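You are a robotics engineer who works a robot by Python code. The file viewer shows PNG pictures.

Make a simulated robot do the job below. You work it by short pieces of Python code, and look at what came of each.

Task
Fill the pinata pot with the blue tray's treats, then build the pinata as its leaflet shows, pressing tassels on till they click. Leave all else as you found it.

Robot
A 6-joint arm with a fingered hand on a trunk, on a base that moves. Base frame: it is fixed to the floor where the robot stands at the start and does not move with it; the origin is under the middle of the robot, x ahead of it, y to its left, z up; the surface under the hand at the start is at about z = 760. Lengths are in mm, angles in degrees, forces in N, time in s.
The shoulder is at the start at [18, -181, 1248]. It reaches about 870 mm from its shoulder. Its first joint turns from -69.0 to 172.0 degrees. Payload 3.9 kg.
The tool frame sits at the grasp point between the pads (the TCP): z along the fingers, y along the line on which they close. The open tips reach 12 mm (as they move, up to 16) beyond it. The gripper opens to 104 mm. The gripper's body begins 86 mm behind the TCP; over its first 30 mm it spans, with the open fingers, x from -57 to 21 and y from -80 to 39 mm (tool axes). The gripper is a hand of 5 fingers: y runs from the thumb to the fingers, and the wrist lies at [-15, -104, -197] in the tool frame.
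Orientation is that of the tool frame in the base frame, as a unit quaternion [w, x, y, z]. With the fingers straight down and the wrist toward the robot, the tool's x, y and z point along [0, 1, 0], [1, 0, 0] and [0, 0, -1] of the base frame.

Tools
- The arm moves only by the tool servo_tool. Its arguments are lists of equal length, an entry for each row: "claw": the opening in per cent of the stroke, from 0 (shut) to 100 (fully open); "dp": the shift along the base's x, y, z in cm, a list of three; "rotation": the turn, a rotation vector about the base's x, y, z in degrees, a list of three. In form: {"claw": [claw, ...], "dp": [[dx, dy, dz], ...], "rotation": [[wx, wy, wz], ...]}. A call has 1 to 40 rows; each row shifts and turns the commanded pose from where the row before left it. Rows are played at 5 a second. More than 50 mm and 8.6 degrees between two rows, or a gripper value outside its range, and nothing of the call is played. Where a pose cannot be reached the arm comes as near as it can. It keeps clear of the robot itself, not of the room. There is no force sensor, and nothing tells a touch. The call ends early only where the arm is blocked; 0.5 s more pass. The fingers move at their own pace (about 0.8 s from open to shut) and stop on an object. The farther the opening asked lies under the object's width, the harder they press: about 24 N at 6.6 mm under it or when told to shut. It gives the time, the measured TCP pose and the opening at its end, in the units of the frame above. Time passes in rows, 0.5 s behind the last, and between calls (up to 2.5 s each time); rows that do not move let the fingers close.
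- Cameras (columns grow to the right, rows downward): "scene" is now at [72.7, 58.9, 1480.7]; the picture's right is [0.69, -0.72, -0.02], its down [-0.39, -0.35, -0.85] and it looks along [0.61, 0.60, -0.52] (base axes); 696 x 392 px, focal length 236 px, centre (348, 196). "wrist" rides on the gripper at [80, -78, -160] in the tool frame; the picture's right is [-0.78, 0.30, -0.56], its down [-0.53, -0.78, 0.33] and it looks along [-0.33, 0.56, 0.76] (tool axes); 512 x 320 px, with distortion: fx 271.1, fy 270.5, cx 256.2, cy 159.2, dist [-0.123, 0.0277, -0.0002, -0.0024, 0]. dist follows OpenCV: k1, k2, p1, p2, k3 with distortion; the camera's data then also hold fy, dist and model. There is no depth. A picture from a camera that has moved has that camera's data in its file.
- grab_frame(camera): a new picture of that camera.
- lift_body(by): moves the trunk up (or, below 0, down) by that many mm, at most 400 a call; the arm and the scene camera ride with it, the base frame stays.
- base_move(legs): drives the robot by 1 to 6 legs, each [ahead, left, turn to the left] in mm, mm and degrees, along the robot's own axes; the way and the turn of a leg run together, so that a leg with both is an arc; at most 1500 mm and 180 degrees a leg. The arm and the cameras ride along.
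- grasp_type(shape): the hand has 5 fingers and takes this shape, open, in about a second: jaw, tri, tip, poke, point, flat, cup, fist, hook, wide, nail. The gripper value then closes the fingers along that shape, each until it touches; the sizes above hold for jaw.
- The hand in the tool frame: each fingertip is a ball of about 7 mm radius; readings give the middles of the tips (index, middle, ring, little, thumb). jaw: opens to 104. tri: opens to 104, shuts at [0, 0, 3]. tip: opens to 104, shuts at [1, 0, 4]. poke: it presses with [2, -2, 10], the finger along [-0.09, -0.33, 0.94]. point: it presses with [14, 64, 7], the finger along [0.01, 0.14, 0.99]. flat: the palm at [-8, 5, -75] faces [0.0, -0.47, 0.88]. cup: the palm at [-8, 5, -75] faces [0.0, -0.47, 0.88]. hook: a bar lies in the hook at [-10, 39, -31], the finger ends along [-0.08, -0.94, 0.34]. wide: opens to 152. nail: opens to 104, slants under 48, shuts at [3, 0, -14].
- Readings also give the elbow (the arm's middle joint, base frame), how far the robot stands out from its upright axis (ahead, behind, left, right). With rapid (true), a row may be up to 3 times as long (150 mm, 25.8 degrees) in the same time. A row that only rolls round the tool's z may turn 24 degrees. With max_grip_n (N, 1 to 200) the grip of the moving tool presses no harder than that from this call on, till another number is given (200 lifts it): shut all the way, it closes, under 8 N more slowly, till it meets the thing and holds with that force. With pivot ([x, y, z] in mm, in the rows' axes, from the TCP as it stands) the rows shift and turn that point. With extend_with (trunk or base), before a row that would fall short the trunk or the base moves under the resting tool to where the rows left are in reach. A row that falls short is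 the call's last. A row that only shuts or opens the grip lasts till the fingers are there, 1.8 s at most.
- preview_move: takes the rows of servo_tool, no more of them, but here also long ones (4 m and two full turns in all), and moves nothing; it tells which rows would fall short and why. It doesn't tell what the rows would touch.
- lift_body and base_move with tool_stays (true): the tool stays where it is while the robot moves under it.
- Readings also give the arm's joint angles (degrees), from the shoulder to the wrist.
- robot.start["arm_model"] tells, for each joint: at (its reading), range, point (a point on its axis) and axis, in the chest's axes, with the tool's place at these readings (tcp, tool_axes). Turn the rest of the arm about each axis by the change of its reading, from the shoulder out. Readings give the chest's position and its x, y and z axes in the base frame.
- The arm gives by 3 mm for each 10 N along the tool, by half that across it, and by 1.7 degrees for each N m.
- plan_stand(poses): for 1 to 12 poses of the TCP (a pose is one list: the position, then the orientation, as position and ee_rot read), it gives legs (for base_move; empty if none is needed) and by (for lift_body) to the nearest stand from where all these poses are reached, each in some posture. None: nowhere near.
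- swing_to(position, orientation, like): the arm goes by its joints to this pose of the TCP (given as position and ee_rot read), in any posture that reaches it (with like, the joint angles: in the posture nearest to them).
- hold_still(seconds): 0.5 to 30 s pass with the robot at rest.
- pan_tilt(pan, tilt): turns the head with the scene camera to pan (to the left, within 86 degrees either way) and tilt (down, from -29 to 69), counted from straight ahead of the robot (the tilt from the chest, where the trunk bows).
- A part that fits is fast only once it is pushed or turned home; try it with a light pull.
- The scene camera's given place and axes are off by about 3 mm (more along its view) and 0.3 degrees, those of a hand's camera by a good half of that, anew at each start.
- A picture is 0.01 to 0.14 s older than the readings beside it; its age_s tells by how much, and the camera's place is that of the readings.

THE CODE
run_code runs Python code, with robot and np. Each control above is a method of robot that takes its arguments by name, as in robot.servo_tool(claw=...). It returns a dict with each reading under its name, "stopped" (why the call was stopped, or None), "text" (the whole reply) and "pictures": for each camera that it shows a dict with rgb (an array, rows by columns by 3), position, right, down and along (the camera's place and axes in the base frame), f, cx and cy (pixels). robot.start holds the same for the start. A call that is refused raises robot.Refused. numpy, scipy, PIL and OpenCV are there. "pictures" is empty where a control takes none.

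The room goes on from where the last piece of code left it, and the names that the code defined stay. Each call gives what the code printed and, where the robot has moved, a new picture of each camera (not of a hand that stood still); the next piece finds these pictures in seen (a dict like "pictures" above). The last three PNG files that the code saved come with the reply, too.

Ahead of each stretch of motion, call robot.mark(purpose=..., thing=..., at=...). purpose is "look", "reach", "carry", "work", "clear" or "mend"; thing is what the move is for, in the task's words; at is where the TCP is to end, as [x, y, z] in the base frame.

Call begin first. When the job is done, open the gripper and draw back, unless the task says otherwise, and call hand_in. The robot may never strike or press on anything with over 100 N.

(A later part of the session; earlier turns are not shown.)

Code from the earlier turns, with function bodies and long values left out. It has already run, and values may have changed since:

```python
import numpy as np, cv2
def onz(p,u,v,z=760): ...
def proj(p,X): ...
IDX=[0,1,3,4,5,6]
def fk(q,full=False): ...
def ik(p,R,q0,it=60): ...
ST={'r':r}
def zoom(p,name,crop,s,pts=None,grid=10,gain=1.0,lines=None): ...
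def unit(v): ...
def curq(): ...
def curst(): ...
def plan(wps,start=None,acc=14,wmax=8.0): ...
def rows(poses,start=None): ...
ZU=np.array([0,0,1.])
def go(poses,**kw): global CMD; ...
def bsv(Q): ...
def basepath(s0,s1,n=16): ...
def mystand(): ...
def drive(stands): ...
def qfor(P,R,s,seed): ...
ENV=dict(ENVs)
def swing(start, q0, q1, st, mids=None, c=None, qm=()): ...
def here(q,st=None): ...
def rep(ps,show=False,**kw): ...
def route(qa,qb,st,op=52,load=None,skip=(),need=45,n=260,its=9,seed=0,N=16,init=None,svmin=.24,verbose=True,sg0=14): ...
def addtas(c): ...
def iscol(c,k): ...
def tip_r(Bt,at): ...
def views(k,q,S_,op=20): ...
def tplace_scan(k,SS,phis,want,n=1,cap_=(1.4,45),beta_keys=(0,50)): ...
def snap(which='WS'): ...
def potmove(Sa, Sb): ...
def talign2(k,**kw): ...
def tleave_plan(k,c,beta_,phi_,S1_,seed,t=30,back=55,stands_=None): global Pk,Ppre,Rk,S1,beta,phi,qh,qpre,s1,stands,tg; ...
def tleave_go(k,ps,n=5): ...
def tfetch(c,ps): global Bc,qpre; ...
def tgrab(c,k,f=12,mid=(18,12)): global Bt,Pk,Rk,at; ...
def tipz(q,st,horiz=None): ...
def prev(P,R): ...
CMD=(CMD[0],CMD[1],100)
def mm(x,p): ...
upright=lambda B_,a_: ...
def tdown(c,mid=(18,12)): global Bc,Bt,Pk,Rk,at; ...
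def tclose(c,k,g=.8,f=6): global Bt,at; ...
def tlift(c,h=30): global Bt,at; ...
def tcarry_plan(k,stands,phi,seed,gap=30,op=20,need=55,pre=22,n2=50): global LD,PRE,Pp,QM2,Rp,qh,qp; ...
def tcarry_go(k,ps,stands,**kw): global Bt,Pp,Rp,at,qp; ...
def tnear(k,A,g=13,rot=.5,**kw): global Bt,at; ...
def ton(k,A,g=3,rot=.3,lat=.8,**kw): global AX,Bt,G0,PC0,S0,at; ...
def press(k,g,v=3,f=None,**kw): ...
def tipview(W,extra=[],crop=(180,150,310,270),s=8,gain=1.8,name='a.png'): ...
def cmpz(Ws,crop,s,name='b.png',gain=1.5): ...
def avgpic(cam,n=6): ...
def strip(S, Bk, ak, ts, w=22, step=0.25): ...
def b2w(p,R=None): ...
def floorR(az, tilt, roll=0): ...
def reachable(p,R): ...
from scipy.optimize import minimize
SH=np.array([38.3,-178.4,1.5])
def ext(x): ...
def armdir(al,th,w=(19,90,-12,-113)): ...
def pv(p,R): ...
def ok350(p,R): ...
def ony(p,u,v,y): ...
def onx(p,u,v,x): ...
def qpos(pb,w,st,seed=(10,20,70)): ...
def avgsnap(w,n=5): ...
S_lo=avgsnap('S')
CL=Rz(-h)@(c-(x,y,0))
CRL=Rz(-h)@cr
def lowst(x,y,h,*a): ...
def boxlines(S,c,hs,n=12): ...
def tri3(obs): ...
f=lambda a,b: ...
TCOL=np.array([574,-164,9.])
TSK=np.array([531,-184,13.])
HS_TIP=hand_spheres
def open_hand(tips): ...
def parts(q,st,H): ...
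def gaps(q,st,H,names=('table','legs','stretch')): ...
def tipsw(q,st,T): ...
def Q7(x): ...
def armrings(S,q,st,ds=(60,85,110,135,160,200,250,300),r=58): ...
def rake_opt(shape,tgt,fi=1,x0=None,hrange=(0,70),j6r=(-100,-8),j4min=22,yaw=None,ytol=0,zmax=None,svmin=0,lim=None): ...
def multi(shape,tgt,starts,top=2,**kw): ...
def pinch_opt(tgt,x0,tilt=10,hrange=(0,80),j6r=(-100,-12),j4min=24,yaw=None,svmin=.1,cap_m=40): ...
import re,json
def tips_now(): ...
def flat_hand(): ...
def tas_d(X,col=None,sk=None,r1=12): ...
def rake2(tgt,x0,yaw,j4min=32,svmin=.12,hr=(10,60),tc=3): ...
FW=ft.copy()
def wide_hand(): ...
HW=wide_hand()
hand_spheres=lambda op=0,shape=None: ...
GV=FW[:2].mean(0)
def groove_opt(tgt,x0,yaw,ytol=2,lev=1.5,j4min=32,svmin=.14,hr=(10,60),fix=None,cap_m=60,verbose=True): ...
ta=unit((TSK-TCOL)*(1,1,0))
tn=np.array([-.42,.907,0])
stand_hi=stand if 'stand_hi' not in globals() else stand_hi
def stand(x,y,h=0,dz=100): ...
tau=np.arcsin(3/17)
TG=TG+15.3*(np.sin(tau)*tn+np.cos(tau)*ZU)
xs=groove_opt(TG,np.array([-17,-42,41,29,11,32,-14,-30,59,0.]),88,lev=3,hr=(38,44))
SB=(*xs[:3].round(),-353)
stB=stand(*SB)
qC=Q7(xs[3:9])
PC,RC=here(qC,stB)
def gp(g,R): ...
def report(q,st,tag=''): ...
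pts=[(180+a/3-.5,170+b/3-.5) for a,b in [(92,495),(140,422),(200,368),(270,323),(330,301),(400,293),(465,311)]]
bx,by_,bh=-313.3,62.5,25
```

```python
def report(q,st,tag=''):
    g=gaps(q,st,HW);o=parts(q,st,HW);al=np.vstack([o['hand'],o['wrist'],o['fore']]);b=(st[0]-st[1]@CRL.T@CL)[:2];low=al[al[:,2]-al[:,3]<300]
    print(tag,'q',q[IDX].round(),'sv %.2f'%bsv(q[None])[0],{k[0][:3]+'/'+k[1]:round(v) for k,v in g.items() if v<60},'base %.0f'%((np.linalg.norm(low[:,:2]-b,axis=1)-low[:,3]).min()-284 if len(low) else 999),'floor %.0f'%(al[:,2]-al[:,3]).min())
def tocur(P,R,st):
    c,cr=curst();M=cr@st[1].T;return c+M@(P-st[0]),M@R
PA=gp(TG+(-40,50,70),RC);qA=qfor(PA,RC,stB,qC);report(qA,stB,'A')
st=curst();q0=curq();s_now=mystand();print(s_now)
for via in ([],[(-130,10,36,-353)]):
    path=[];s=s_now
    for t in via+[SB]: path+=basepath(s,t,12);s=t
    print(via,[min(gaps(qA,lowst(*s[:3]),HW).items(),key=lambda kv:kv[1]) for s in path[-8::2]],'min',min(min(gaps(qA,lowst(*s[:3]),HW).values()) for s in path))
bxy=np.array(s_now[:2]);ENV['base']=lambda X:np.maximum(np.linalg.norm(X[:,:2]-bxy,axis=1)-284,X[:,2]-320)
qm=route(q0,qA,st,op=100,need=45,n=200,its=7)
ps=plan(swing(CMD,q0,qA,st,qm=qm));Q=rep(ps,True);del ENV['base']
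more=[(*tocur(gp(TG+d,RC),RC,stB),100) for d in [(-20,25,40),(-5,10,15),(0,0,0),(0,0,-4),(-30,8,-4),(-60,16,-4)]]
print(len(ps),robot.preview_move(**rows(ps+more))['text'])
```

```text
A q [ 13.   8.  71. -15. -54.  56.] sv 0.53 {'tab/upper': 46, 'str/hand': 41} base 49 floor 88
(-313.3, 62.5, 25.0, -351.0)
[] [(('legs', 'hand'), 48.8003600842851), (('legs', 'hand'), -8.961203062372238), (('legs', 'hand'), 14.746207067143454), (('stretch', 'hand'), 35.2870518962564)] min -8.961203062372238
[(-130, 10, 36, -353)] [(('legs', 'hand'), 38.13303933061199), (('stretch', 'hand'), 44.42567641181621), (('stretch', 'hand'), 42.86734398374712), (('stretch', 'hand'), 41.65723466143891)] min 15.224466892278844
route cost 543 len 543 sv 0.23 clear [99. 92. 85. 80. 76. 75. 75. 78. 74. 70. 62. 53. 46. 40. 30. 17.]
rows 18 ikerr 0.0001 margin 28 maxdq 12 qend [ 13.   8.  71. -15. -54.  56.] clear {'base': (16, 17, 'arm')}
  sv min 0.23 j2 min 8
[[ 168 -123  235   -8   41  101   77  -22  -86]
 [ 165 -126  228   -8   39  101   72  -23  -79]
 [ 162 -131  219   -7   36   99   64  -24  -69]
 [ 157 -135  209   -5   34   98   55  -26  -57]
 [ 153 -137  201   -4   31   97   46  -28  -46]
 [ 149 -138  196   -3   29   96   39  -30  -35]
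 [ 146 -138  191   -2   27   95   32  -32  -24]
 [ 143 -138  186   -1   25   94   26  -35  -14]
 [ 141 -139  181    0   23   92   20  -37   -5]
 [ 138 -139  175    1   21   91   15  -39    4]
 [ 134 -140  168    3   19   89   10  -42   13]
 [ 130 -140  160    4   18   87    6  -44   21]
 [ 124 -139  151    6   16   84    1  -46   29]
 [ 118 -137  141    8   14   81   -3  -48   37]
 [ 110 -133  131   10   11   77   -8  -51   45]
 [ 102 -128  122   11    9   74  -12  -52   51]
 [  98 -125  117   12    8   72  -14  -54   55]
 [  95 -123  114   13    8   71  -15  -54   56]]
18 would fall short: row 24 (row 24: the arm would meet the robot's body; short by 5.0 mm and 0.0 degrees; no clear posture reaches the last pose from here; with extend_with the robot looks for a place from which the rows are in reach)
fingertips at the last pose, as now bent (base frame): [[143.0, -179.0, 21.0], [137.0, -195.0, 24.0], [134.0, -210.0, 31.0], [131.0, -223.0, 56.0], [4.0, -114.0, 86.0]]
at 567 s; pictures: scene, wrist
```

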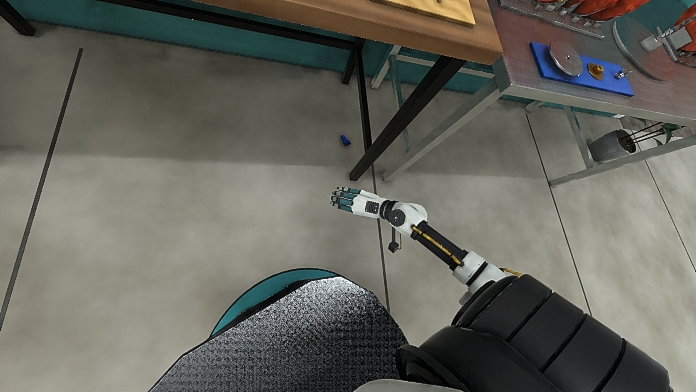

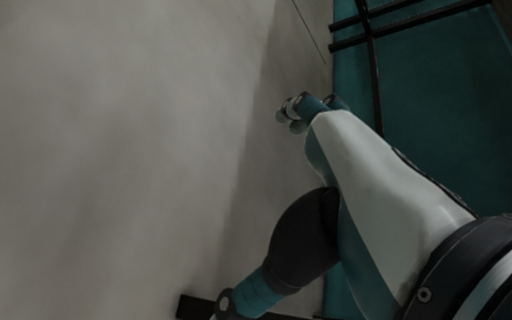

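```python
HT=HS_TIP(46)
def pinch_rel(az,hd,yaw,tilt,xt,z=11,seed=(25,15,35,79,-32,-120)):
    # tassel at distance hd from the shoulder in base azimuth az; tool y at base azimuth yaw
    shb=CL+CRL@SH;T=np.array([shb[0]+hd*np.cos(np.radians(az)),shb[1]+hd*np.sin(np.radians(az)),z])
    R=floorR(yaw,-tilt,xt);P=T-R@np.array([0,0,3.4]);st=lowst(0,0,0)
    q,n=ik(st[1].T@(P-st[0]),st[1].T@R,Q7(seed),200);return P,R,q,n
def pv_pose(P,R,q):
    # preview along a joint path from the present posture
    st=curst();qs=[curq()+(q-curq())*f for f in np.linspace(0,1,15)[1:]];ps=[(*here(x,st),100) for x in qs]
    up=[(p+(0,0,70*np.sin(np.pi*(i+1)/14)),R_,c) for i,(p,R_,c) in enumerate(ps)];up[-1]=(*b2w(P,R),100)
    return robot.preview_move(**rows(up))['text'].split('\n')[0][:150]
for az in (-30,-50,-70,-90):
  for hd in (130,160,190):
    for dy in (-30,0,30):
        best=None
        for seed in [(25,15,35,79,-32,-120),(25,15,40,0,-25,60),(25,15,40,30,-25,0),(25,15,40,-40,-25,120)]:
            P,R,q,n=pinch_rel(az,hd,az+dy,8,0,seed=seed)
            if n<1e-3 and q[5]<0 and q[3]>19 and (best is None or bsv(q[None])[0]>best[0]): best=(bsv(q[None])[0],P,R,q)
        if best: print(az,hd,dy,'r %.0f'%np.linalg.norm(best[1][:2]),best[3][IDX].round(),'sv %.2f'%best[0],'ytilt %.0f'%np.degrees(np.arcsin(best[2][2,1])),pv_pose(*best[1:]))
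```

```text
-30 130 -30 r 357 [ 19.   1.  26. -93. -24. 151.] sv 0.16 ytilt -8 would fall short: row 12, 13, 14 (row 12: the arm would meet the robot's body; short by 36.0 mm and 5.0 degrees; no clear posture reaches the last pos
-30 130 0 r 357 [  16.    9.   31. -138.  -11.  171.] sv 0.13 ytilt -8 would fall short: row 13, 14 (row 13: the arm would meet the robot's body; short by 62.0 mm and 6.0 degrees; no clear posture reaches the last pose fr
-30 130 30 r 357 [ 14.   3.  48.  39.  -4. -37.] sv 0.08 ytilt -8 would fall short: row 13, 14 (row 13: the arm would meet the robot's body; short by 34.0 mm and 3.0 degrees; no clear posture reaches the last pose fr
-30 160 -30 r 386 [ 22.   2.  23. -91. -23. 149.] sv 0.14 ytilt -8 would fall short: row 12, 13, 14 (row 12: the arm would meet the robot's body; short by 17.0 mm and 2.0 degrees; no clear posture reaches the last pos
-30 160 30 r 386 [ 18.   5.  46.  42.  -5. -39.] sv 0.09 ytilt -8 would fall short: row 13, 14 (row 13: the arm would meet the robot's body; short by 17.0 mm and 2.0 degrees; no clear posture reaches the last pose fr
-30 190 30 r 415 [ 22.   7.  43.  47.  -7. -43.] sv 0.10 ytilt -8 would fall short: row 14 (row 14: the arm would meet the robot's body; short by 35.0 mm and 3.0 degrees; no clear posture reaches the last pose from h
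-50 130 -30 r 363 [ 18.   1.  27. -74. -29. 151.] sv 0.18 ytilt -8 would fall short: row 12, 13, 14 (row 12: the arm would meet the robot's body; short by 28.0 mm and 5.0 degrees; no clear posture reaches the last pos
-50 130 0 r 363 [  15.    7.   27. -113.  -17.  164.] sv 0.14 ytilt -8 would fall short: row 12, 13, 14 (row 12: the arm would meet the robot's body; short by 11.0 mm and 1.0 degrees; no clear posture reaches the last pos
-50 130 30 r 363 [  12.   14.   45.  155.   -1. -127.] sv 0.03 ytilt -8 would fall short: row 11, 12, 13, 14 (row 11: the arm can't take that pose from this posture; short by 31.0 mm and 6.0 degrees; no clear posture reach
-50 160 -30 r 393 [ 21.   3.  24. -72. -27. 149.] sv 0.15 ytilt -8 would fall short: row 12, 13, 14 (row 12: the arm would meet the robot's body; short by 7.0 mm and 1.0 degrees; no clear posture reaches the last pose
-50 160 0 r 393 [  18.   10.   25. -114.  -15.  166.] sv 0.12 ytilt -8 would fall short: row 13, 14 (row 13: the arm would meet the robot's body; short by 29.0 mm and 3.0 degrees; no clear posture reaches the last pose fr
-50 190 -30 r 423 [ 25.   5.  19. -72. -25. 150.] sv 0.12 ytilt -8 would fall short: row 13, 14 (row 13: the arm would meet the robot's body; short by 19.0 mm and 3.0 degrees; another posture of the arm reaches the la
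-50 190 0 r 423 [  22.   12.   21. -119.  -13.  172.] sv 0.09 ytilt -8 every row is in reach
-70 130 -30 r 359 [ 17.   1.  28. -57. -33. 154.] sv 0.20 ytilt -8 would fall short: row 12, 13, 14 (row 12: the arm would meet the robot's body; short by 21.0 mm and 6.0 degrees; no clear posture reaches the last pos
-70 130 0 r 359 [ 13.   6.  27. -92. -22. 163.] sv 0.15 ytilt -8 would fall short: row 12, 13, 14 (row 12: the arm would meet the robot's body; short by 20.0 mm and 3.0 degrees; no clear posture reaches the last pos
-70 160 -30 r 389 [ 19.   4.  25. -55. -31. 152.] sv 0.17 ytilt -8 would fall short: row 12, 13, 14 (row 12: the arm would meet the robot's body; short by 5.0 mm and 1.0 degrees; no clear posture reaches the last pose
-70 160 0 r 389 [ 15.   9.  24. -93. -19. 164.] sv 0.12 ytilt -8 would fall short: row 13, 14 (row 13: the arm would meet the robot's body; short by 43.0 mm and 6.0 degrees; no clear posture reaches the last pose fr
-70 190 -30 r 418 [ 22.   6.  21. -53. -28. 151.] sv 0.14 ytilt -8 would fall short: row 13, 14 (row 13: the arm would meet the robot's body; short by 15.0 mm and 4.0 degrees; another posture of the arm reaches the la
-70 190 0 r 418 [ 18.  12.  20. -97. -17. 170.] sv 0.10 ytilt -8 would fall short: row 14 (row 14: the arm would meet the robot's body; short by 51.0 mm and 6.0 degrees; another posture of the arm reaches the last p
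-90 130 -30 r 345 [ 15.   1.  30. -41. -38. 158.] sv 0.23 ytilt -8 would fall short: row 12, 13, 14 (row 12: the arm would meet the robot's body; short by 19.0 mm and 8.0 degrees; no clear posture reaches the last pos
-90 130 0 r 345 [ 11.   4.  27. -74. -27. 163.] sv 0.17 ytilt -8 would fall short: row 12, 13, 14 (row 12: the arm would meet the robot's body; short by 27.0 mm and 6.0 degrees; no clear posture reaches the last pos
-90 160 -30 r 373 [ 16.   4.  28. -39. -35. 157.] sv 0.20 ytilt -8 would fall short: row 12, 13, 14 (row 12: the arm would meet the robot's body; short by 7.0 mm and 3.0 degrees; no clear posture reaches the last pose
-90 160 0 r 373 [ 12.   7.  24. -74. -24. 165.] sv 0.14 ytilt -8 would fall short: row 12, 13, 14 (row 12: the arm would meet the robot's body; short by 11.0 mm and 2.0 degrees; no clear posture reaches the last pos
-90 190 -30 r 401 [ 18.   7.  24. -37. -32. 155.] sv 0.16 ytilt -8 would fall short: row 13, 14 (row 13: the arm would meet the robot's body; short by 19.0 mm and 7.0 degrees; no clear posture reaches the last pose fr
-90 190 0 r 401 [ 14.  10.  20. -78. -20. 170.] sv 0.10 ytilt -8 would fall short: row 13, 14 (row 13: the arm would meet the robot's body; short by 28.0 mm and 5.0 degrees; no clear posture reaches the last pose fr
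at 567 s; pictures: scene, wrist
```

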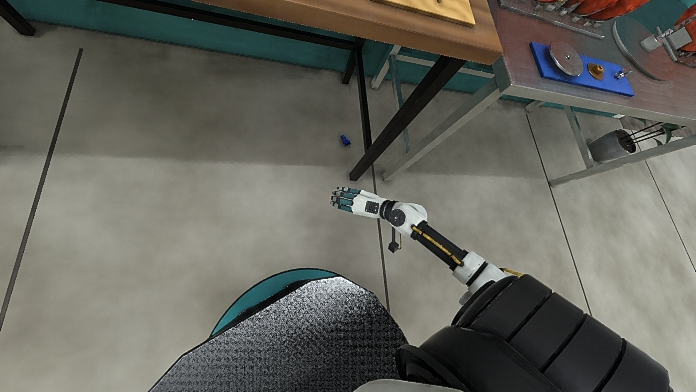

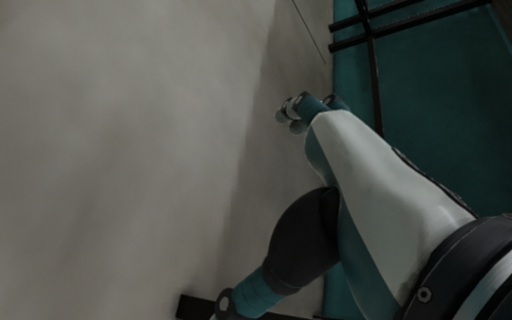

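```python
def pinch_free(x0,H,tilt=8,z=11,hb=450,mb=20,yaw=None,j6r=(-100,-10),xt=25):
    st=lowst(0,0,0)
    def cons(x):
        q=Q7(x);p,R=here(q,st);o=parts(q,st,H);al=np.vstack([o['hand'],o['wrist'],o['fore']])
        d=np.maximum(np.linalg.norm(al[:,:2],axis=1)-284,al[:,2]-hb)-al[:,3];s=np.sin(np.radians(tilt));sx=np.sin(np.radians(xt))
        c=[(d.min()-mb)/10,(s-R[2,1])*10,(s+R[2,1])*10,(sx-R[2,0])*10,(sx+R[2,0])*10]
        if yaw is not None: e=(np.degrees(np.arctan2(R[1,1],R[0,1]))-yaw+180)%360-180;c+=[(3-e)/10,(3+e)/10]
        return np.array(c)
    eq=lambda x:np.array([(tipsw(Q7(x),st,[[0,0,3.4]])[0,2]-z)/10])
    r=minimize(lambda x:-bsv(Q7(x)[None])[0]*20,x0,method='SLSQP',constraints=[dict(type='ineq',fun=cons),dict(type='eq',fun=eq)],bounds=[(-60,160),(-10,100),(22,120),(-155,155),j6r,(-163,163)],options=dict(maxiter=100,ftol=1e-4))
    q=Q7(r.x);p,R=here(q,st);ok=abs(eq(r.x)[0])<.05 and cons(r.x).min()>-.03
    return (bsv(q[None])[0] if ok else -1),q,p,R
res={}
for yaw in range(-180,180,30):
    o=[pinch_free([20,12,35,j5,j6,j7],HT[::2],yaw=yaw,j6r=(-100,-10) if j6<0 else (10,100)) for j5,j6,j7 in [(80,-25,-120),(0,-25,60),(40,-25,-20),(-60,-25,130),(140,-25,-150),(90,25,0),(150,25,-100),(-130,25,100)]]
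    o.sort(key=lambda a:-a[0]);sv,q,p,R=o[0]
    if sv>0: res[yaw]=o[0];print(yaw,'sv %.2f'%sv,q[IDX].round(),'tcp',p.round(),'tilt y %.0f x %.0f'%tuple(np.degrees(np.arcsin(R[2,[1,0]]))),pv_pose(p,R,q)[:120])
    else: print(yaw,'none')
```

```text
-180 none
-150 none
-120 none
-90 none
-60 none
-30 none
0 none
30 none
60 none
90 none
120 none
150 none
at 567 s; pictures: none, as the robot has not moved
```

```python
def first_short(qs):
    st=curst();ps=[(*here(x,st),100) for x in qs];t=robot.preview_move(**rows(ps))['text'].split('\n')[0]
    m=re.search(r'\(row (\d+): ([^;]*); short by ([\d.]+) mm',t);return (int(m.group(1))-1,m.group(2),float(m.group(3))) if m else (None,t,0)
PROBE=[]
for w in [(20,35,80,-25,-120),(20,35,0,-30,60),(20,35,-60,-30,140),(15,45,140,-25,-150),(30,35,80,-25,-120),(5,70,80,-30,-100),(5,70,0,-50,56),(-5,90,80,-30,-100),(5,35,80,-25,-120),(-15,35,80,-25,-120),(10,60,-60,-40,120),(0,85,-10,-60,50)]:
    qa=np.array([w[0],30,0,*w[1:]]);qs=[curq()+(qa-curq())*f for f in np.linspace(0,1,11)[1:]]
    j2s=np.arange(22,-7,-1.);qs+=[np.array([w[0],j,0,*w[1:]]) for j in j2s]
    i,why,sb=first_short(qs)
    if i is None or i<10 or 'body' not in why: print(w,i,why);continue
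    q=qs[i].copy();q[1]+=min(1,sb/14.5);o=parts(q,lowst(0,0,0),HW);PROBE.append((q,o))
    print(w,'j2 %.1f'%q[1],{k:(lambda v,j:(round(np.linalg.norm(v[j,:2])-v[j,3]),round(v[j,2])))(v,np.argmin(np.linalg.norm(v[:,:2],axis=1)-v[:,3]+1000*(v[:,2]>430))) for k,v in o.items() if k!='upper'})
def bd(o,r,h):
    al=np.vstack([o['hand'],o['wrist'],o['fore']]);a=np.linalg.norm(al[:,:2],axis=1)-r;b=al[:,2]-h
    return (np.hypot(np.maximum(a,0),np.maximum(b,0))+np.minimum(np.maximum(a,b),0)-al[:,3]).min()
for h in (150,200,230,260,290,320,350,400): 
    d=np.array([bd(o,284,h) for q,o in PROBE]);print(h,d.round(),d.std().round(1))
```

```text
(20, 35, 80, -25, -120) j2 10.3 {'hand': (225, 170), 'wrist': (301, 204), 'fore': (242, 427)}
(20, 35, 0, -30, 60) j2 8.0 {'hand': (297, 71), 'wrist': (289, 225), 'fore': (227, 425)}
(20, 35, -60, -30, 140) j2 8.3 {'hand': (352, 253), 'wrist': (291, 222), 'fore': (229, 425)}
(15, 45, 140, -25, -150) j2 14.7 {'hand': (227, 183), 'wrist': (284, 217), 'fore': (267, 425)}
(30, 35, 80, -25, -120) j2 8.6 {'hand': (272, 170), 'wrist': (345, 210), 'fore': (270, 429)}
(5, 70, 80, -30, -100) j2 9.3 {'hand': (204, 231), 'wrist': (287, 249), 'fore': (220, 430)}
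(5, 70, 0, -50, 56) j2 8.5 {'hand': (289, 141), 'wrist': (284, 294), 'fore': (215, 429)}
(-5, 90, 80, -30, -100) j2 10.4 {'hand': (197, 279), 'wrist': (279, 302), 'fore': (241, 424)}
(5, 35, 80, -25, -120) j2 17.6 {'hand': (294, -2), 'wrist': (328, 252), 'fore': (276, 428)}
(-15, 35, 80, -25, -120) j2 9.0 {'hand': (300, 85), 'wrist': (271, 299), 'fore': (260, 427)}
(10, 60, -60, -40, 120) j2 7.8 {'hand': (344, 308), 'wrist': (288, 263), 'fore': (214, 428)}
(0, 85, -10, -60, 50) j2 7.5 {'hand': (302, 192), 'wrist': (278, 339), 'fore': (225, 427)}
150 [-4. 13. 47.  9. -0.  1.  5. 17. 10. 16. 83. 41.] 24.1
200 [-54.  12.  12. -41. -12.  -1.   5.   2.  10.  16.  38.  18.] 24.4
230 [-59.   5.   7. -57. -12. -23.   5.  -4.  10.  16.  16.  18.] 25.8
260 [-59.   5.   7. -57. -12. -53.   5.  -5.  10.   8.   5.  18.] 27.4
290 [-59.  -4.  -2. -57. -12. -80.  -0. -35.  10. -12.   4.  18.] 30.0
320 [-59. -14. -11. -57. -12. -80.  -5. -65.  10. -13. -11.  -1.] 28.7
350 [-59. -22. -20. -57. -12. -80. -20. -87.  10. -13. -23.  -6.] 29.5
400 [-59. -48. -47. -57. -12. -80. -40. -87.   2. -18. -40. -33.] 25.2
at 567 s; pictures: scene, wrist
```

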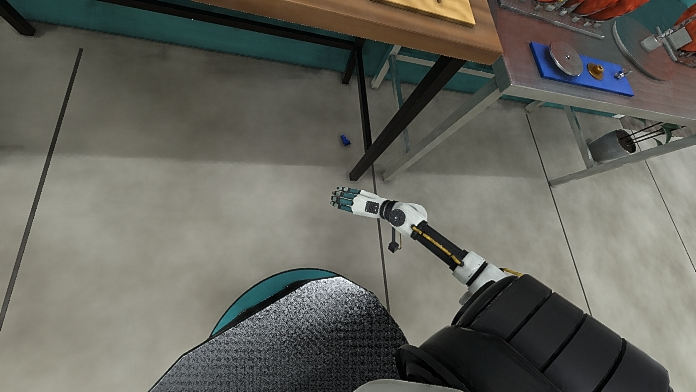

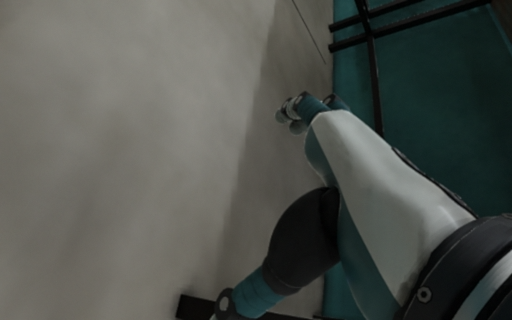

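```python
def pinch_free(x0,H,tilt=8,z=11,hb=160,mb=16,yaw=None,j6r=(-100,-10),xt=25,j4min=22,ytol=3):
    st=lowst(0,0,0)
    def cons(x):
        q=Q7(x);p,R=here(q,st);o=parts(q,st,H);s=np.sin(np.radians(tilt));sx=np.sin(np.radians(xt))
        c=[(bd(o,284,hb)-mb)/10,(s-R[2,1])*10,(s+R[2,1])*10,(sx-R[2,0])*10,(sx+R[2,0])*10]
        if yaw is not None: e=(np.degrees(np.arctan2(R[1,1],R[0,1]))-yaw+180)%360-180;c+=[(ytol-e)/10,(ytol+e)/10]
        return np.array(c)
    eq=lambda x:np.array([(tipsw(Q7(x),st,[[0,0,3.4]])[0,2]-z)/10])
    r=minimize(lambda x:-bsv(Q7(x)[None])[0]*20,x0,method='SLSQP',constraints=[dict(type='ineq',fun=cons),dict(type='eq',fun=eq)],bounds=[(-60,160),(11,100),(j4min,120),(-155,155),j6r,(-163,163)],options=dict(maxiter=100,ftol=1e-4))
    q=Q7(r.x);p,R=here(q,st);ok=abs(eq(r.x)[0])<.05 and cons(r.x).min()>-.03
    return (bsv(q[None])[0] if ok else -1),q,p,R
res={}
for yaw in range(-180,180,30):
    o=[pinch_free([20,12,35,j5,j6,j7],HT[::2],yaw=yaw,j6r=(-100,-10) if j6<0 else (10,100)) for j5,j6,j7 in [(80,-25,-120),(0,-25,60),(40,-25,-20),(-60,-25,130),(140,-25,-150),(90,25,0),(150,25,-100),(-130,25,100)]]
    o.sort(key=lambda a:-a[0]);sv,q,p,R=o[0]
    if sv>0: res[yaw]=o[0];print(yaw,'sv %.2f'%sv,q[IDX].round(),'tcp',p.round(),'tilt y %.0f x %.0f'%tuple(np.degrees(np.arcsin(R[2,[1,0]]))),pv_pose(p,R,q)[:120])
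    else: print(yaw,'none')
```

```text
-180 sv 0.11 [ 20.  11.  25.  22. -46. 160.] tcp [  63. -353.   14.] tilt y -8 x -5 every row is in reach
-150 sv 0.17 [ 26.  11.  30. 155.  45.  -6.] tcp [ 193. -352.   14.] tilt y -8 x 17 would fall short: row 5, 6, 7, 8, 9, 10, 11, 12, 13, 14 (row 5: the arm can't take that pose from this posture; short by
-120 sv 0.31 [ 19.  11.  43. 155.  44. -39.] tcp [ 208. -325.   14.] tilt y -8 x 6 would fall short: row 5, 6, 7, 8, 9, 10, 11, 12, 13, 14 (row 5: the arm can't take that pose from this posture; short by
-90 sv 0.34 [ 16.  12.  46. 153.  41. -66.] tcp [ 193. -324.   14.] tilt y -8 x -5 would fall short: row 5, 6, 7, 8, 9, 10, 11, 12, 13, 14 (row 5: the arm can't take that pose from this posture; short by
-60 sv 0.32 [ 16.  11.  48. 143.  34. -87.] tcp [ 208. -325.   14.] tilt y -8 x -11 would fall short: row 6, 7, 8, 9, 10, 11, 12, 13, 14 (row 6: the arm can't take that pose from this posture; short by 17
-30 sv 0.23 [  18.   11.   47.  134.   24. -108.] tcp [ 247. -327.   14.] tilt y -8 x -15 would fall short: row 6, 7, 8, 9, 10, 11, 12, 13 (row 6: the arm can't take that pose from this posture; short by 6.0 mm
0 sv 0.12 [ 16.  11.  45.  94. -21. -80.] tcp [ 238. -229.   14.] tilt y -8 x 14 would fall short: row 14 (row 14: the arm would meet the robot's body; short by 18.0 mm and 2.0 degrees; no clear postur
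30 sv 0.19 [ 15.  11.  47.  79. -30. -96.] tcp [ 208. -235.   14.] tilt y -8 x 7 every row is in reach
60 sv 0.20 [  23.   11.   41.   67.  -42. -114.] tcp [ 227. -244.   14.] tilt y -8 x 4 every row is in reach
90 sv 0.19 [  25.   11.   39.   67.  -43. -144.] tcp [ 261. -251.   14.] tilt y -8 x -11 every row is in reach
120 none
150 none
at 567 s; pictures: scene, wrist
```

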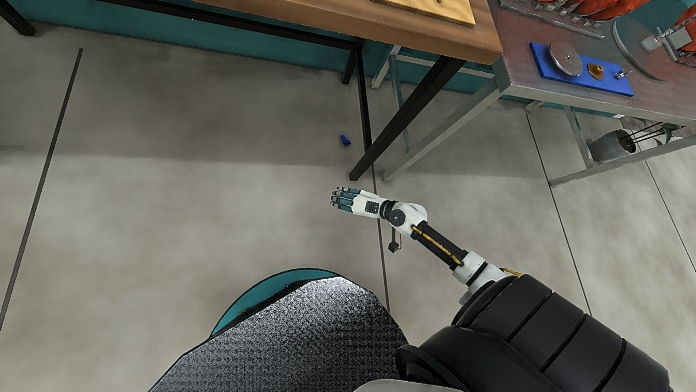

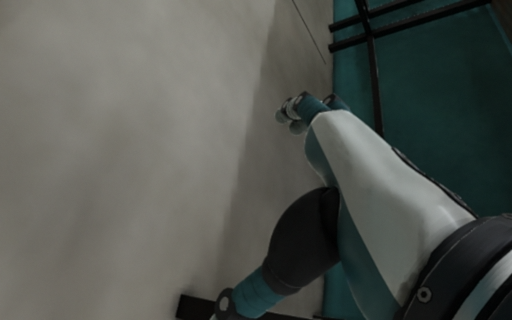

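```python
xs=groove_opt(TG,np.array([-20,-42,45,27,14,32,-10,-30,59,0.]),88,lev=3,hr=(45,45.5))
SB=(*[float(v) for v in xs[:3].round()],-353);stB=stand(*SB);qC=Q7(xs[3:9]);PC,RC=here(qC,stB);print(SB,PC,tipsw(qC,stB,FW).round())
for d in [(0,0,0),(-5,8,15),(-20,25,40),(-35,35,65),(-40,8,0),(-60,15,0)]: report(qfor(gp(TG+d,RC),RC,stB,qC),stB,str(d))
PA=gp(TG+(-35,35,65),RC);qA=qfor(PA,RC,stB,qC)
st=curst();q0=curq();s_now=mystand()
for via in ([(-150,10,42,-353)],[(-150,20,45,-353)],[(-170,15,45,-353)],[(-180,0,45,-353)]):
    path=[];s=s_now
    for t in via+[SB]: path+=basepath(s,t,16);s=t
    m=[min(gaps(qA,lowst(*s[:3]),HW).items(),key=lambda kv:kv[1]) for s in path];print(via,[round(a[1]) for a in m[14:]],min(m,key=lambda a:a[1])[0])
```

```text
[ 548. -173.   27.] yaw 88 margin 18.2 ok base [-17. -42.  45.] q [ 26.  14.  32. -12. -29.  61.] sv 0.219 z [25. 28. 34. 60. 88.] toolz [-0.4  -0.17 -0.9 ] {'tab/upper': 18, 'leg/fore': 28, 'str/hand': 18, 'str/wrist': 32}
(-17.0, -42.0, 45.0, -353) [ 468.23 -158.11   43.69] [[ 549. -164.   25.]
 [ 548. -181.   28.]
 [ 550. -198.   34.]
 [ 551. -210.   60.]
 [ 397. -141.   88.]]
(0, 0, 0) q [ 26.  14.  32. -12. -29.  61.] sv 0.22 {'tab/upper': 18, 'leg/hand': 40, 'leg/wrist': 53, 'leg/fore': 28, 'leg/upper': 44, 'str/hand': 18, 'str/wrist': 32} base 61 floor 18
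(-5, 8, 15) q [ 21.  14.  44. -11. -36.  60.] sv 0.33 {'tab/upper': 26, 'leg/hand': 46, 'leg/wrist': 57, 'leg/fore': 29, 'leg/upper': 51, 'str/hand': 17, 'str/wrist': 47} base 59 floor 33
(-20, 25, 40) q [ 15.  13.  59. -11. -44.  60.] sv 0.44 {'tab/upper': 36, 'leg/fore': 42, 'str/hand': 25} base 48 floor 58
(-35, 35, 65) q [ 10.  12.  70. -11. -51.  60.] sv 0.51 {'tab/upper': 42, 'leg/hand': 59, 'leg/fore': 56, 'str/hand': 28} base 48 floor 83
(-40, 8, 0) q [ 19.  11.  42. -17. -32.  65.] sv 0.28 {'tab/upper': 32, 'leg/hand': 37, 'leg/wrist': 39, 'leg/fore': 48, 'str/hand': 26, 'str/wrist': 40} base 21 floor 18
(-60, 15, 0) q [ 17.   9.  45. -19. -33.  67.] sv 0.30 {'tab/upper': 37, 'leg/hand': 27, 'leg/wrist': 38, 'str/hand': 32, 'str/wrist': 47} base 1 floor 18
[(-150, 10, 42, -353)] [21, 29, 29, 27, 28, 30, 32, 33, 33, 34, 37, 37, 36, 34, 32, 31, 29, 28] ('legs', 'hand')
[(-150, 20, 45, -353)] [55, 67, 67, 63, 61, 60, 60, 58, 55, 54, 54, 52, 48, 44, 40, 36, 32, 28] ('stretch', 'hand')
[(-170, 15, 45, -353)] [51, 62, 62, 58, 54, 52, 51, 51, 51, 48, 48, 48, 46, 42, 39, 35, 31, 28] ('stretch', 'hand')
[(-180, 0, 45, -353)] [37, 47, 47, 44, 41, 38, 38, 40, 41, 40, 40, 41, 41, 39, 36, 33, 30, 28] ('stretch', 'hand')
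at 567 s; pictures: none, as the robot has not moved
```

```python
bxy=np.array(s_now[:2]);ENV['base']=lambda X:np.maximum(np.linalg.norm(X[:,:2]-bxy,axis=1)-284,X[:,2]-160)
qm=route(q0,qA,st,op=100,need=45,n=200,its=7);ps=plan(swing(CMD,q0,qA,st,qm=qm));Q=rep(ps);del ENV['base']
t=robot.preview_move(**rows(ps))['text'].split('\n')[0];print(t);assert t.startswith('every')
robot.mark(purpose='mend',thing='blue tassel that fell under the table',at=[float(v) for v in PC])
go(ps);print(curq(),ST['r']['trunk travel left (down, up)'])
via=(-170,15,45,-353);path=basepath(mystand(),via,16)+basepath(via,SB,16);m=min(min(gaps(curq(),lowst(*s[:3]),HW).values()) for s in path);print(m);assert m>20
drive([via[:3]]);print(ST['r']['text'])
```

```text
route cost 563 len 563 sv 0.23 clear [167. 164. 161. 154. 147. 141. 136. 133. 132. 132. 136. 129. 118. 106.  94.  83.]
rows 18 ikerr 0.0002 margin 32 maxdq 12 qend [ 10.  12.  70. -11. -51.  60.] clear {}
  sv min 0.23 j2 min 12
every row is in reach
t 571.7 at [  83.3 -168.   108.9] err [ 1.72 -0.28  0.29] rot [0.32 0.33 0.06] grip 152.0
[  9.5  12.    0.   70.8 -10.4 -51.3  59.6] [0.0, 457.0]
28.46179749661249
base [-167.9, 13.4, 44.7] tcp [279.5, -67.4, 109.1] t 573.5 grip 152.0
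time_s: 573.5
position: [279.5, -67.4, 109.1]
ee_rot: [-0.069, 0.735, 0.64, -0.214]
grip_width: 152.0
shape: wide
fingertips: [[5.6, 82.1, -14.2], [-11.3, 82.8, -13.6], [-28.4, 85.0, -16.4], [-46.4, 78.5, -38.7], [-0.3, -84.4, -14.8]]
joint angles: [9.5, 12.0, 0.0, 70.8, -10.4, -51.3, 59.6]
elbow: [41.9, -127.3, 530.0]
trunk travel left (down, up): [0.0, 457.0]
robot x, y, heading: [-167.9, 13.4, 44.7]
stands out: [348.0, 322.0, 284.0, 478.0]
chest position: [-89.8, 87.5, 860.1]
chest axes: [[0.6067, 0.606, -0.5145], [-0.7055, 0.7087, 0.0028], [0.3663, 0.3613, 0.8575]]
head pan, tilt: [-32.9, 46.1]
at 573 s; pictures: scene, wrist
```

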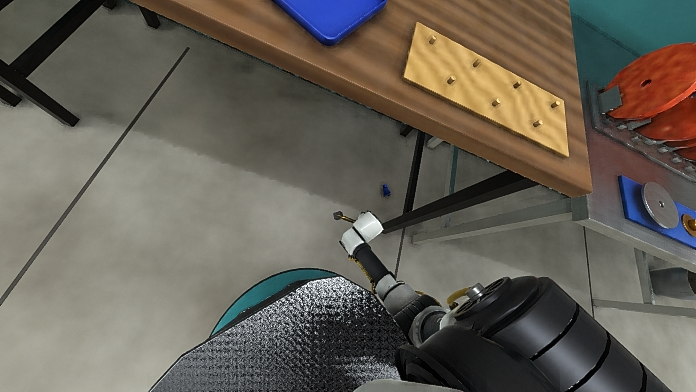

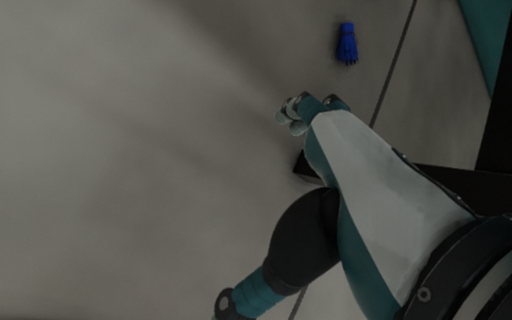

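```python
S_v=avgsnap('S');W_v=avgsnap('W')
def ring(S,c,ax_,r,n=60):
    a=unit(np.cross(ax_,[.3,.5,.8]));b=np.cross(ax_,a);th=np.linspace(0,2*np.pi,n);return proj(S,c+r*(np.outer(np.cos(th),a)+np.outer(np.sin(th),b)))
c,cr=curst();p,R,pts,ax=fk(curq(),True);shw=c+cr@pts[1];a2=cr@ax[1];print(shw,a2)
L=[ring(S_v,shw+d*a2,a2,60) for d in (-50,0,50)]+armrings(S_v,curq(),curst(),ds=(110,130,200),r=55)+boxlines(S_v,(626,423,748.1),(320,664,12.6),n=80)
zoom(S_v,'a.png',(330,130,696,392),5,gain=1.7,grid=0,lines=L)
zoom(W_v,'b.png',(315,10,380,80),14,gain=2.2,grid=10,pts=proj(W_v,np.array([TCOL,TSK])))
```

```text
[ 59.85 -15.17 841.17] [-0.66 -0.66  0.36]
at 573 s; pictures: a.png, b.png
```

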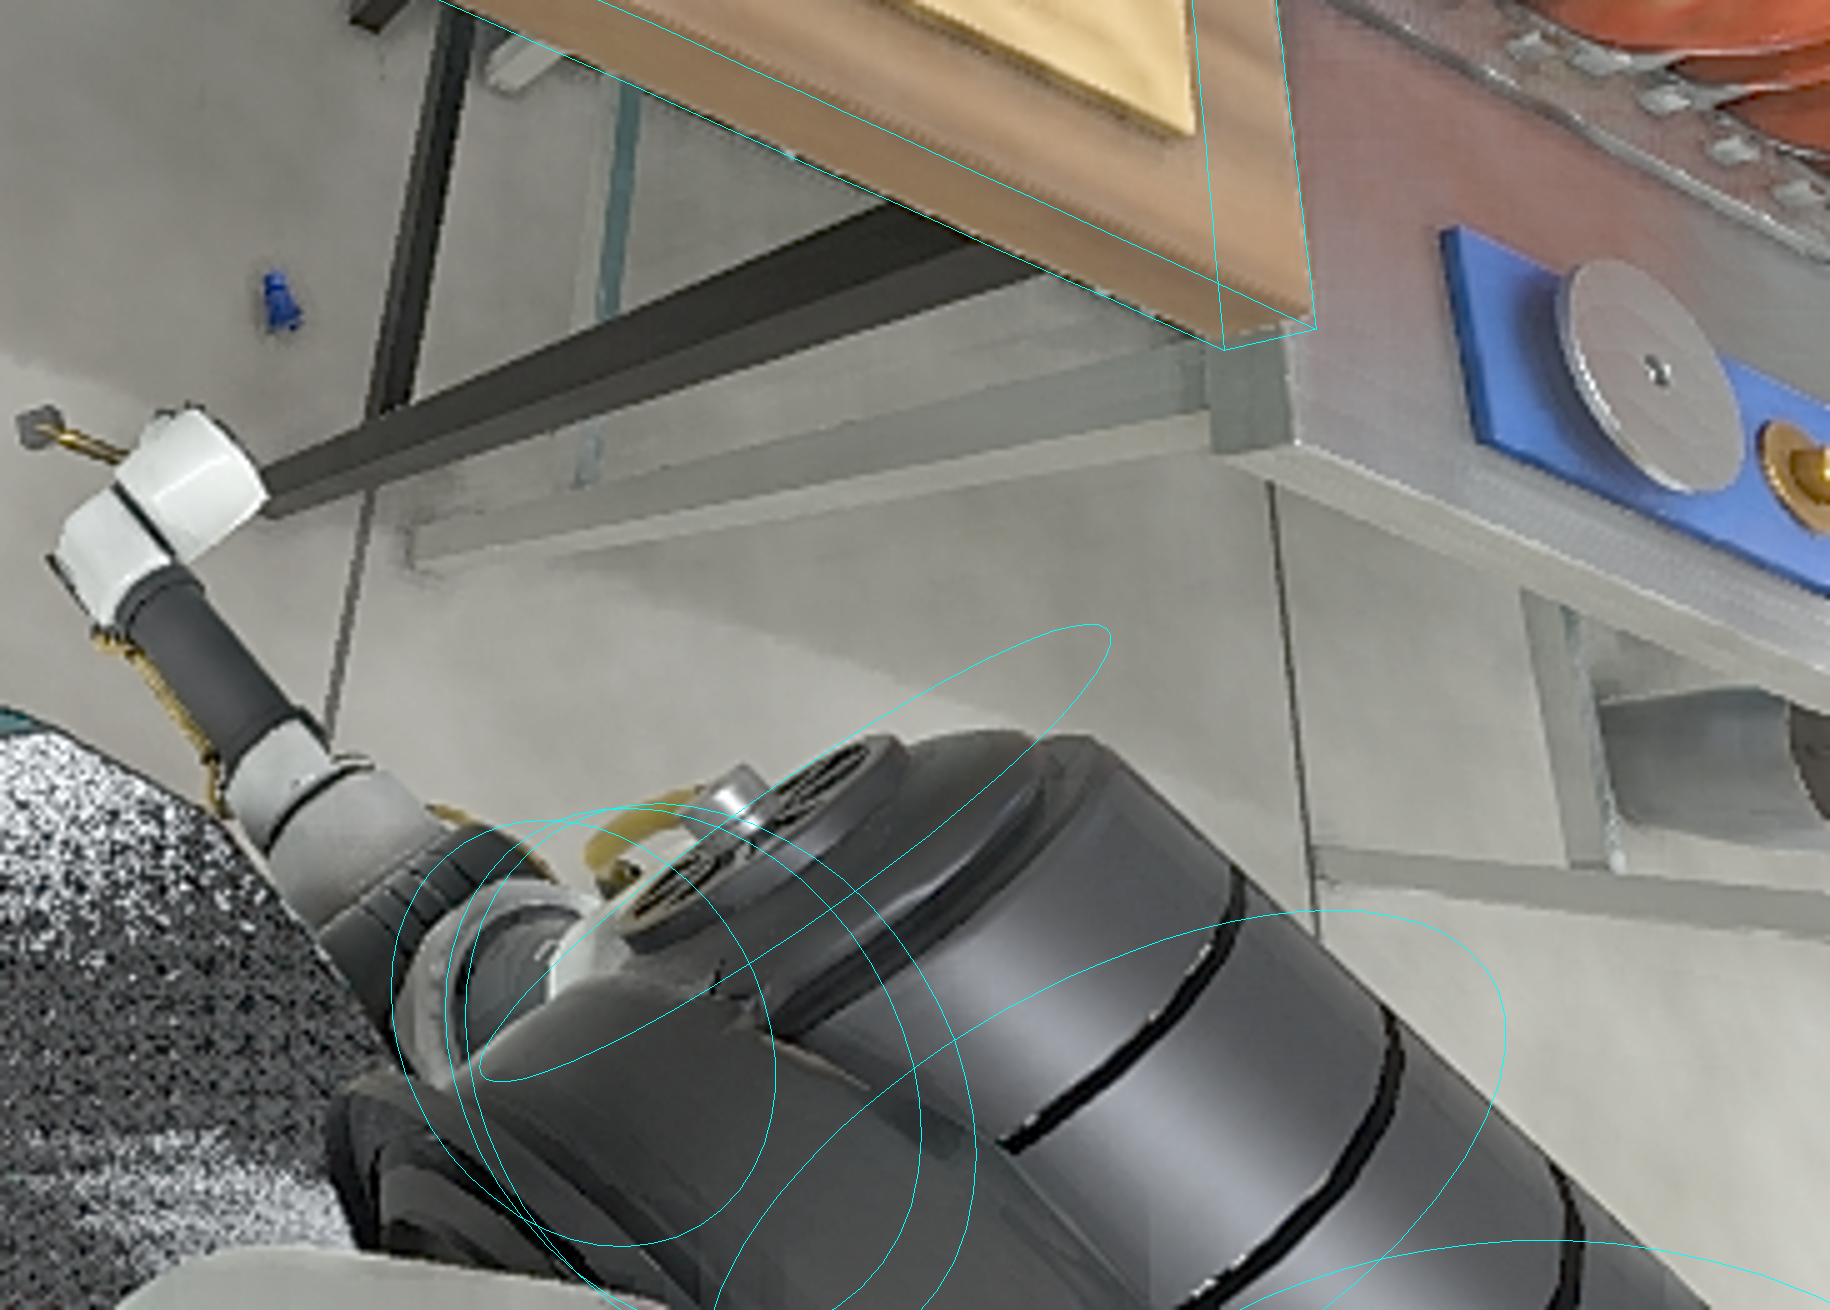

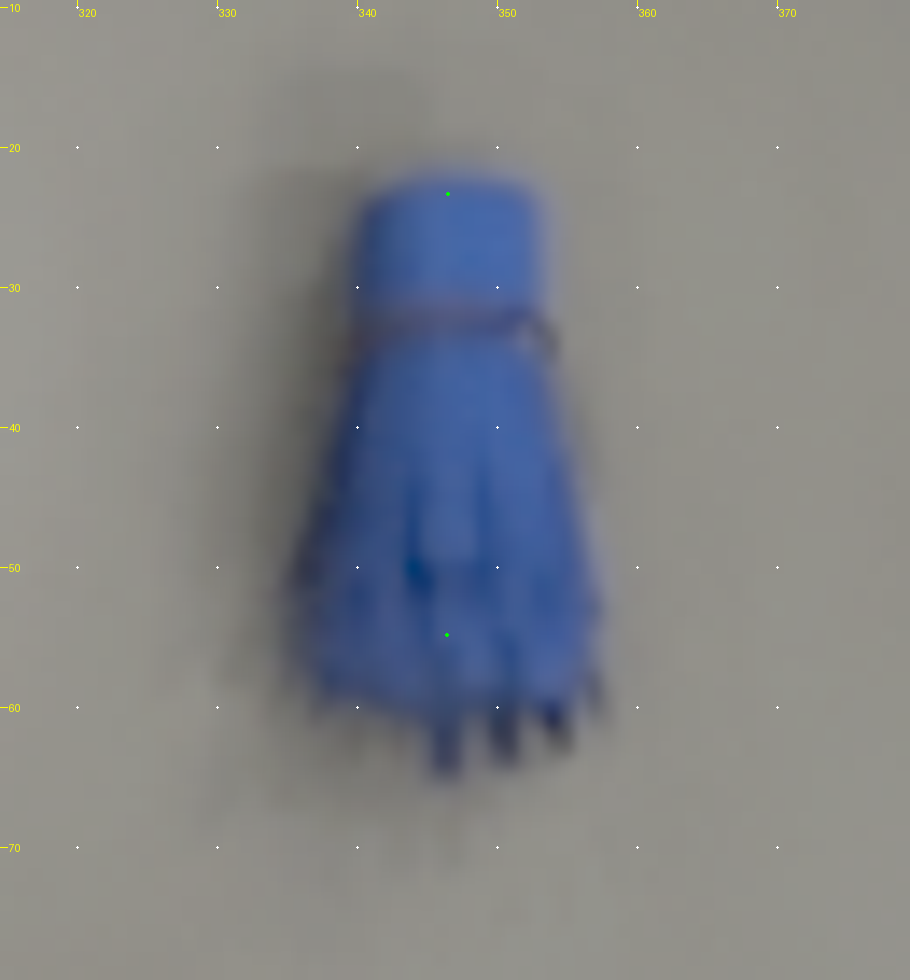

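```python
path=basepath(mystand(),SB,16);m=[round(min(gaps(curq(),lowst(*s[:3]),HW).values())) for s in path];print(m);assert min(m)>20
drive([SB[:3]]);print(ST['r']['text']);report(curq(),curst())
S_w=avgsnap('S');W_w=avgsnap('W')
zoom(S_w,'a.png',(330,130,696,392),5,gain=1.7,grid=0,lines=armrings(S_w,curq(),curst(),ds=(110,130,200),r=55)+boxlines(S_w,(626,423,748.1),(320,664,12.6),n=80))
zoom(W_w,'b.png',(200,20,512,320),4,gain=2.4,grid=0,pts=proj(W_w,np.array([TCOL,TSK])),lines=boxlines(W_w,(626,-205,217),(280,13,18),n=200)+boxlines(W_w,(363,-204.7,368),(17.5,17.5,368),n=200))
```

```text
[59, 55, 52, 50, 50, 50, 50, 48, 48, 48, 46, 42, 39, 35, 32, 28]
base [-18.1, -43.9, 45.2] tcp [433.2, -120.7, 108.7] t 575.3 grip 152.0
time_s: 575.3
position: [433.2, -120.7, 108.7]
ee_rot: [-0.069, 0.733, 0.642, -0.213]
grip_width: 152.0
shape: wide
fingertips: [[5.6, 82.1, -14.2], [-11.3, 82.8, -13.6], [-28.4, 85.0, -16.4], [-46.4, 78.5, -38.7], [-0.3, -84.4, -14.8]]
joint angles: [9.5, 12.0, 0.0, 70.8, -10.5, -51.3, 59.6]
elbow: [198.4, -183.1, 530.1]
trunk travel left (down, up): [0.0, 457.0]
robot x, y, heading: [-18.1, -43.9, 45.2]
stands out: [348.0, 302.0, 290.0, 478.0]
chest position: [62.9, 32.1, 860.7]
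chest axes: [[0.6024, 0.6103, -0.5145], [-0.7105, 0.7037, 0.0028], [0.3638, 0.3638, 0.8575]]
head pan, tilt: [-32.9, 46.1]
 q [ 10.  12.  71. -10. -51.  60.] sv 0.52 {'tab/upper': 42, 'leg/fore': 56, 'str/hand': 32} base 51 floor 86
at 575 s; pictures: scene, wrist, a.png, b.png
```

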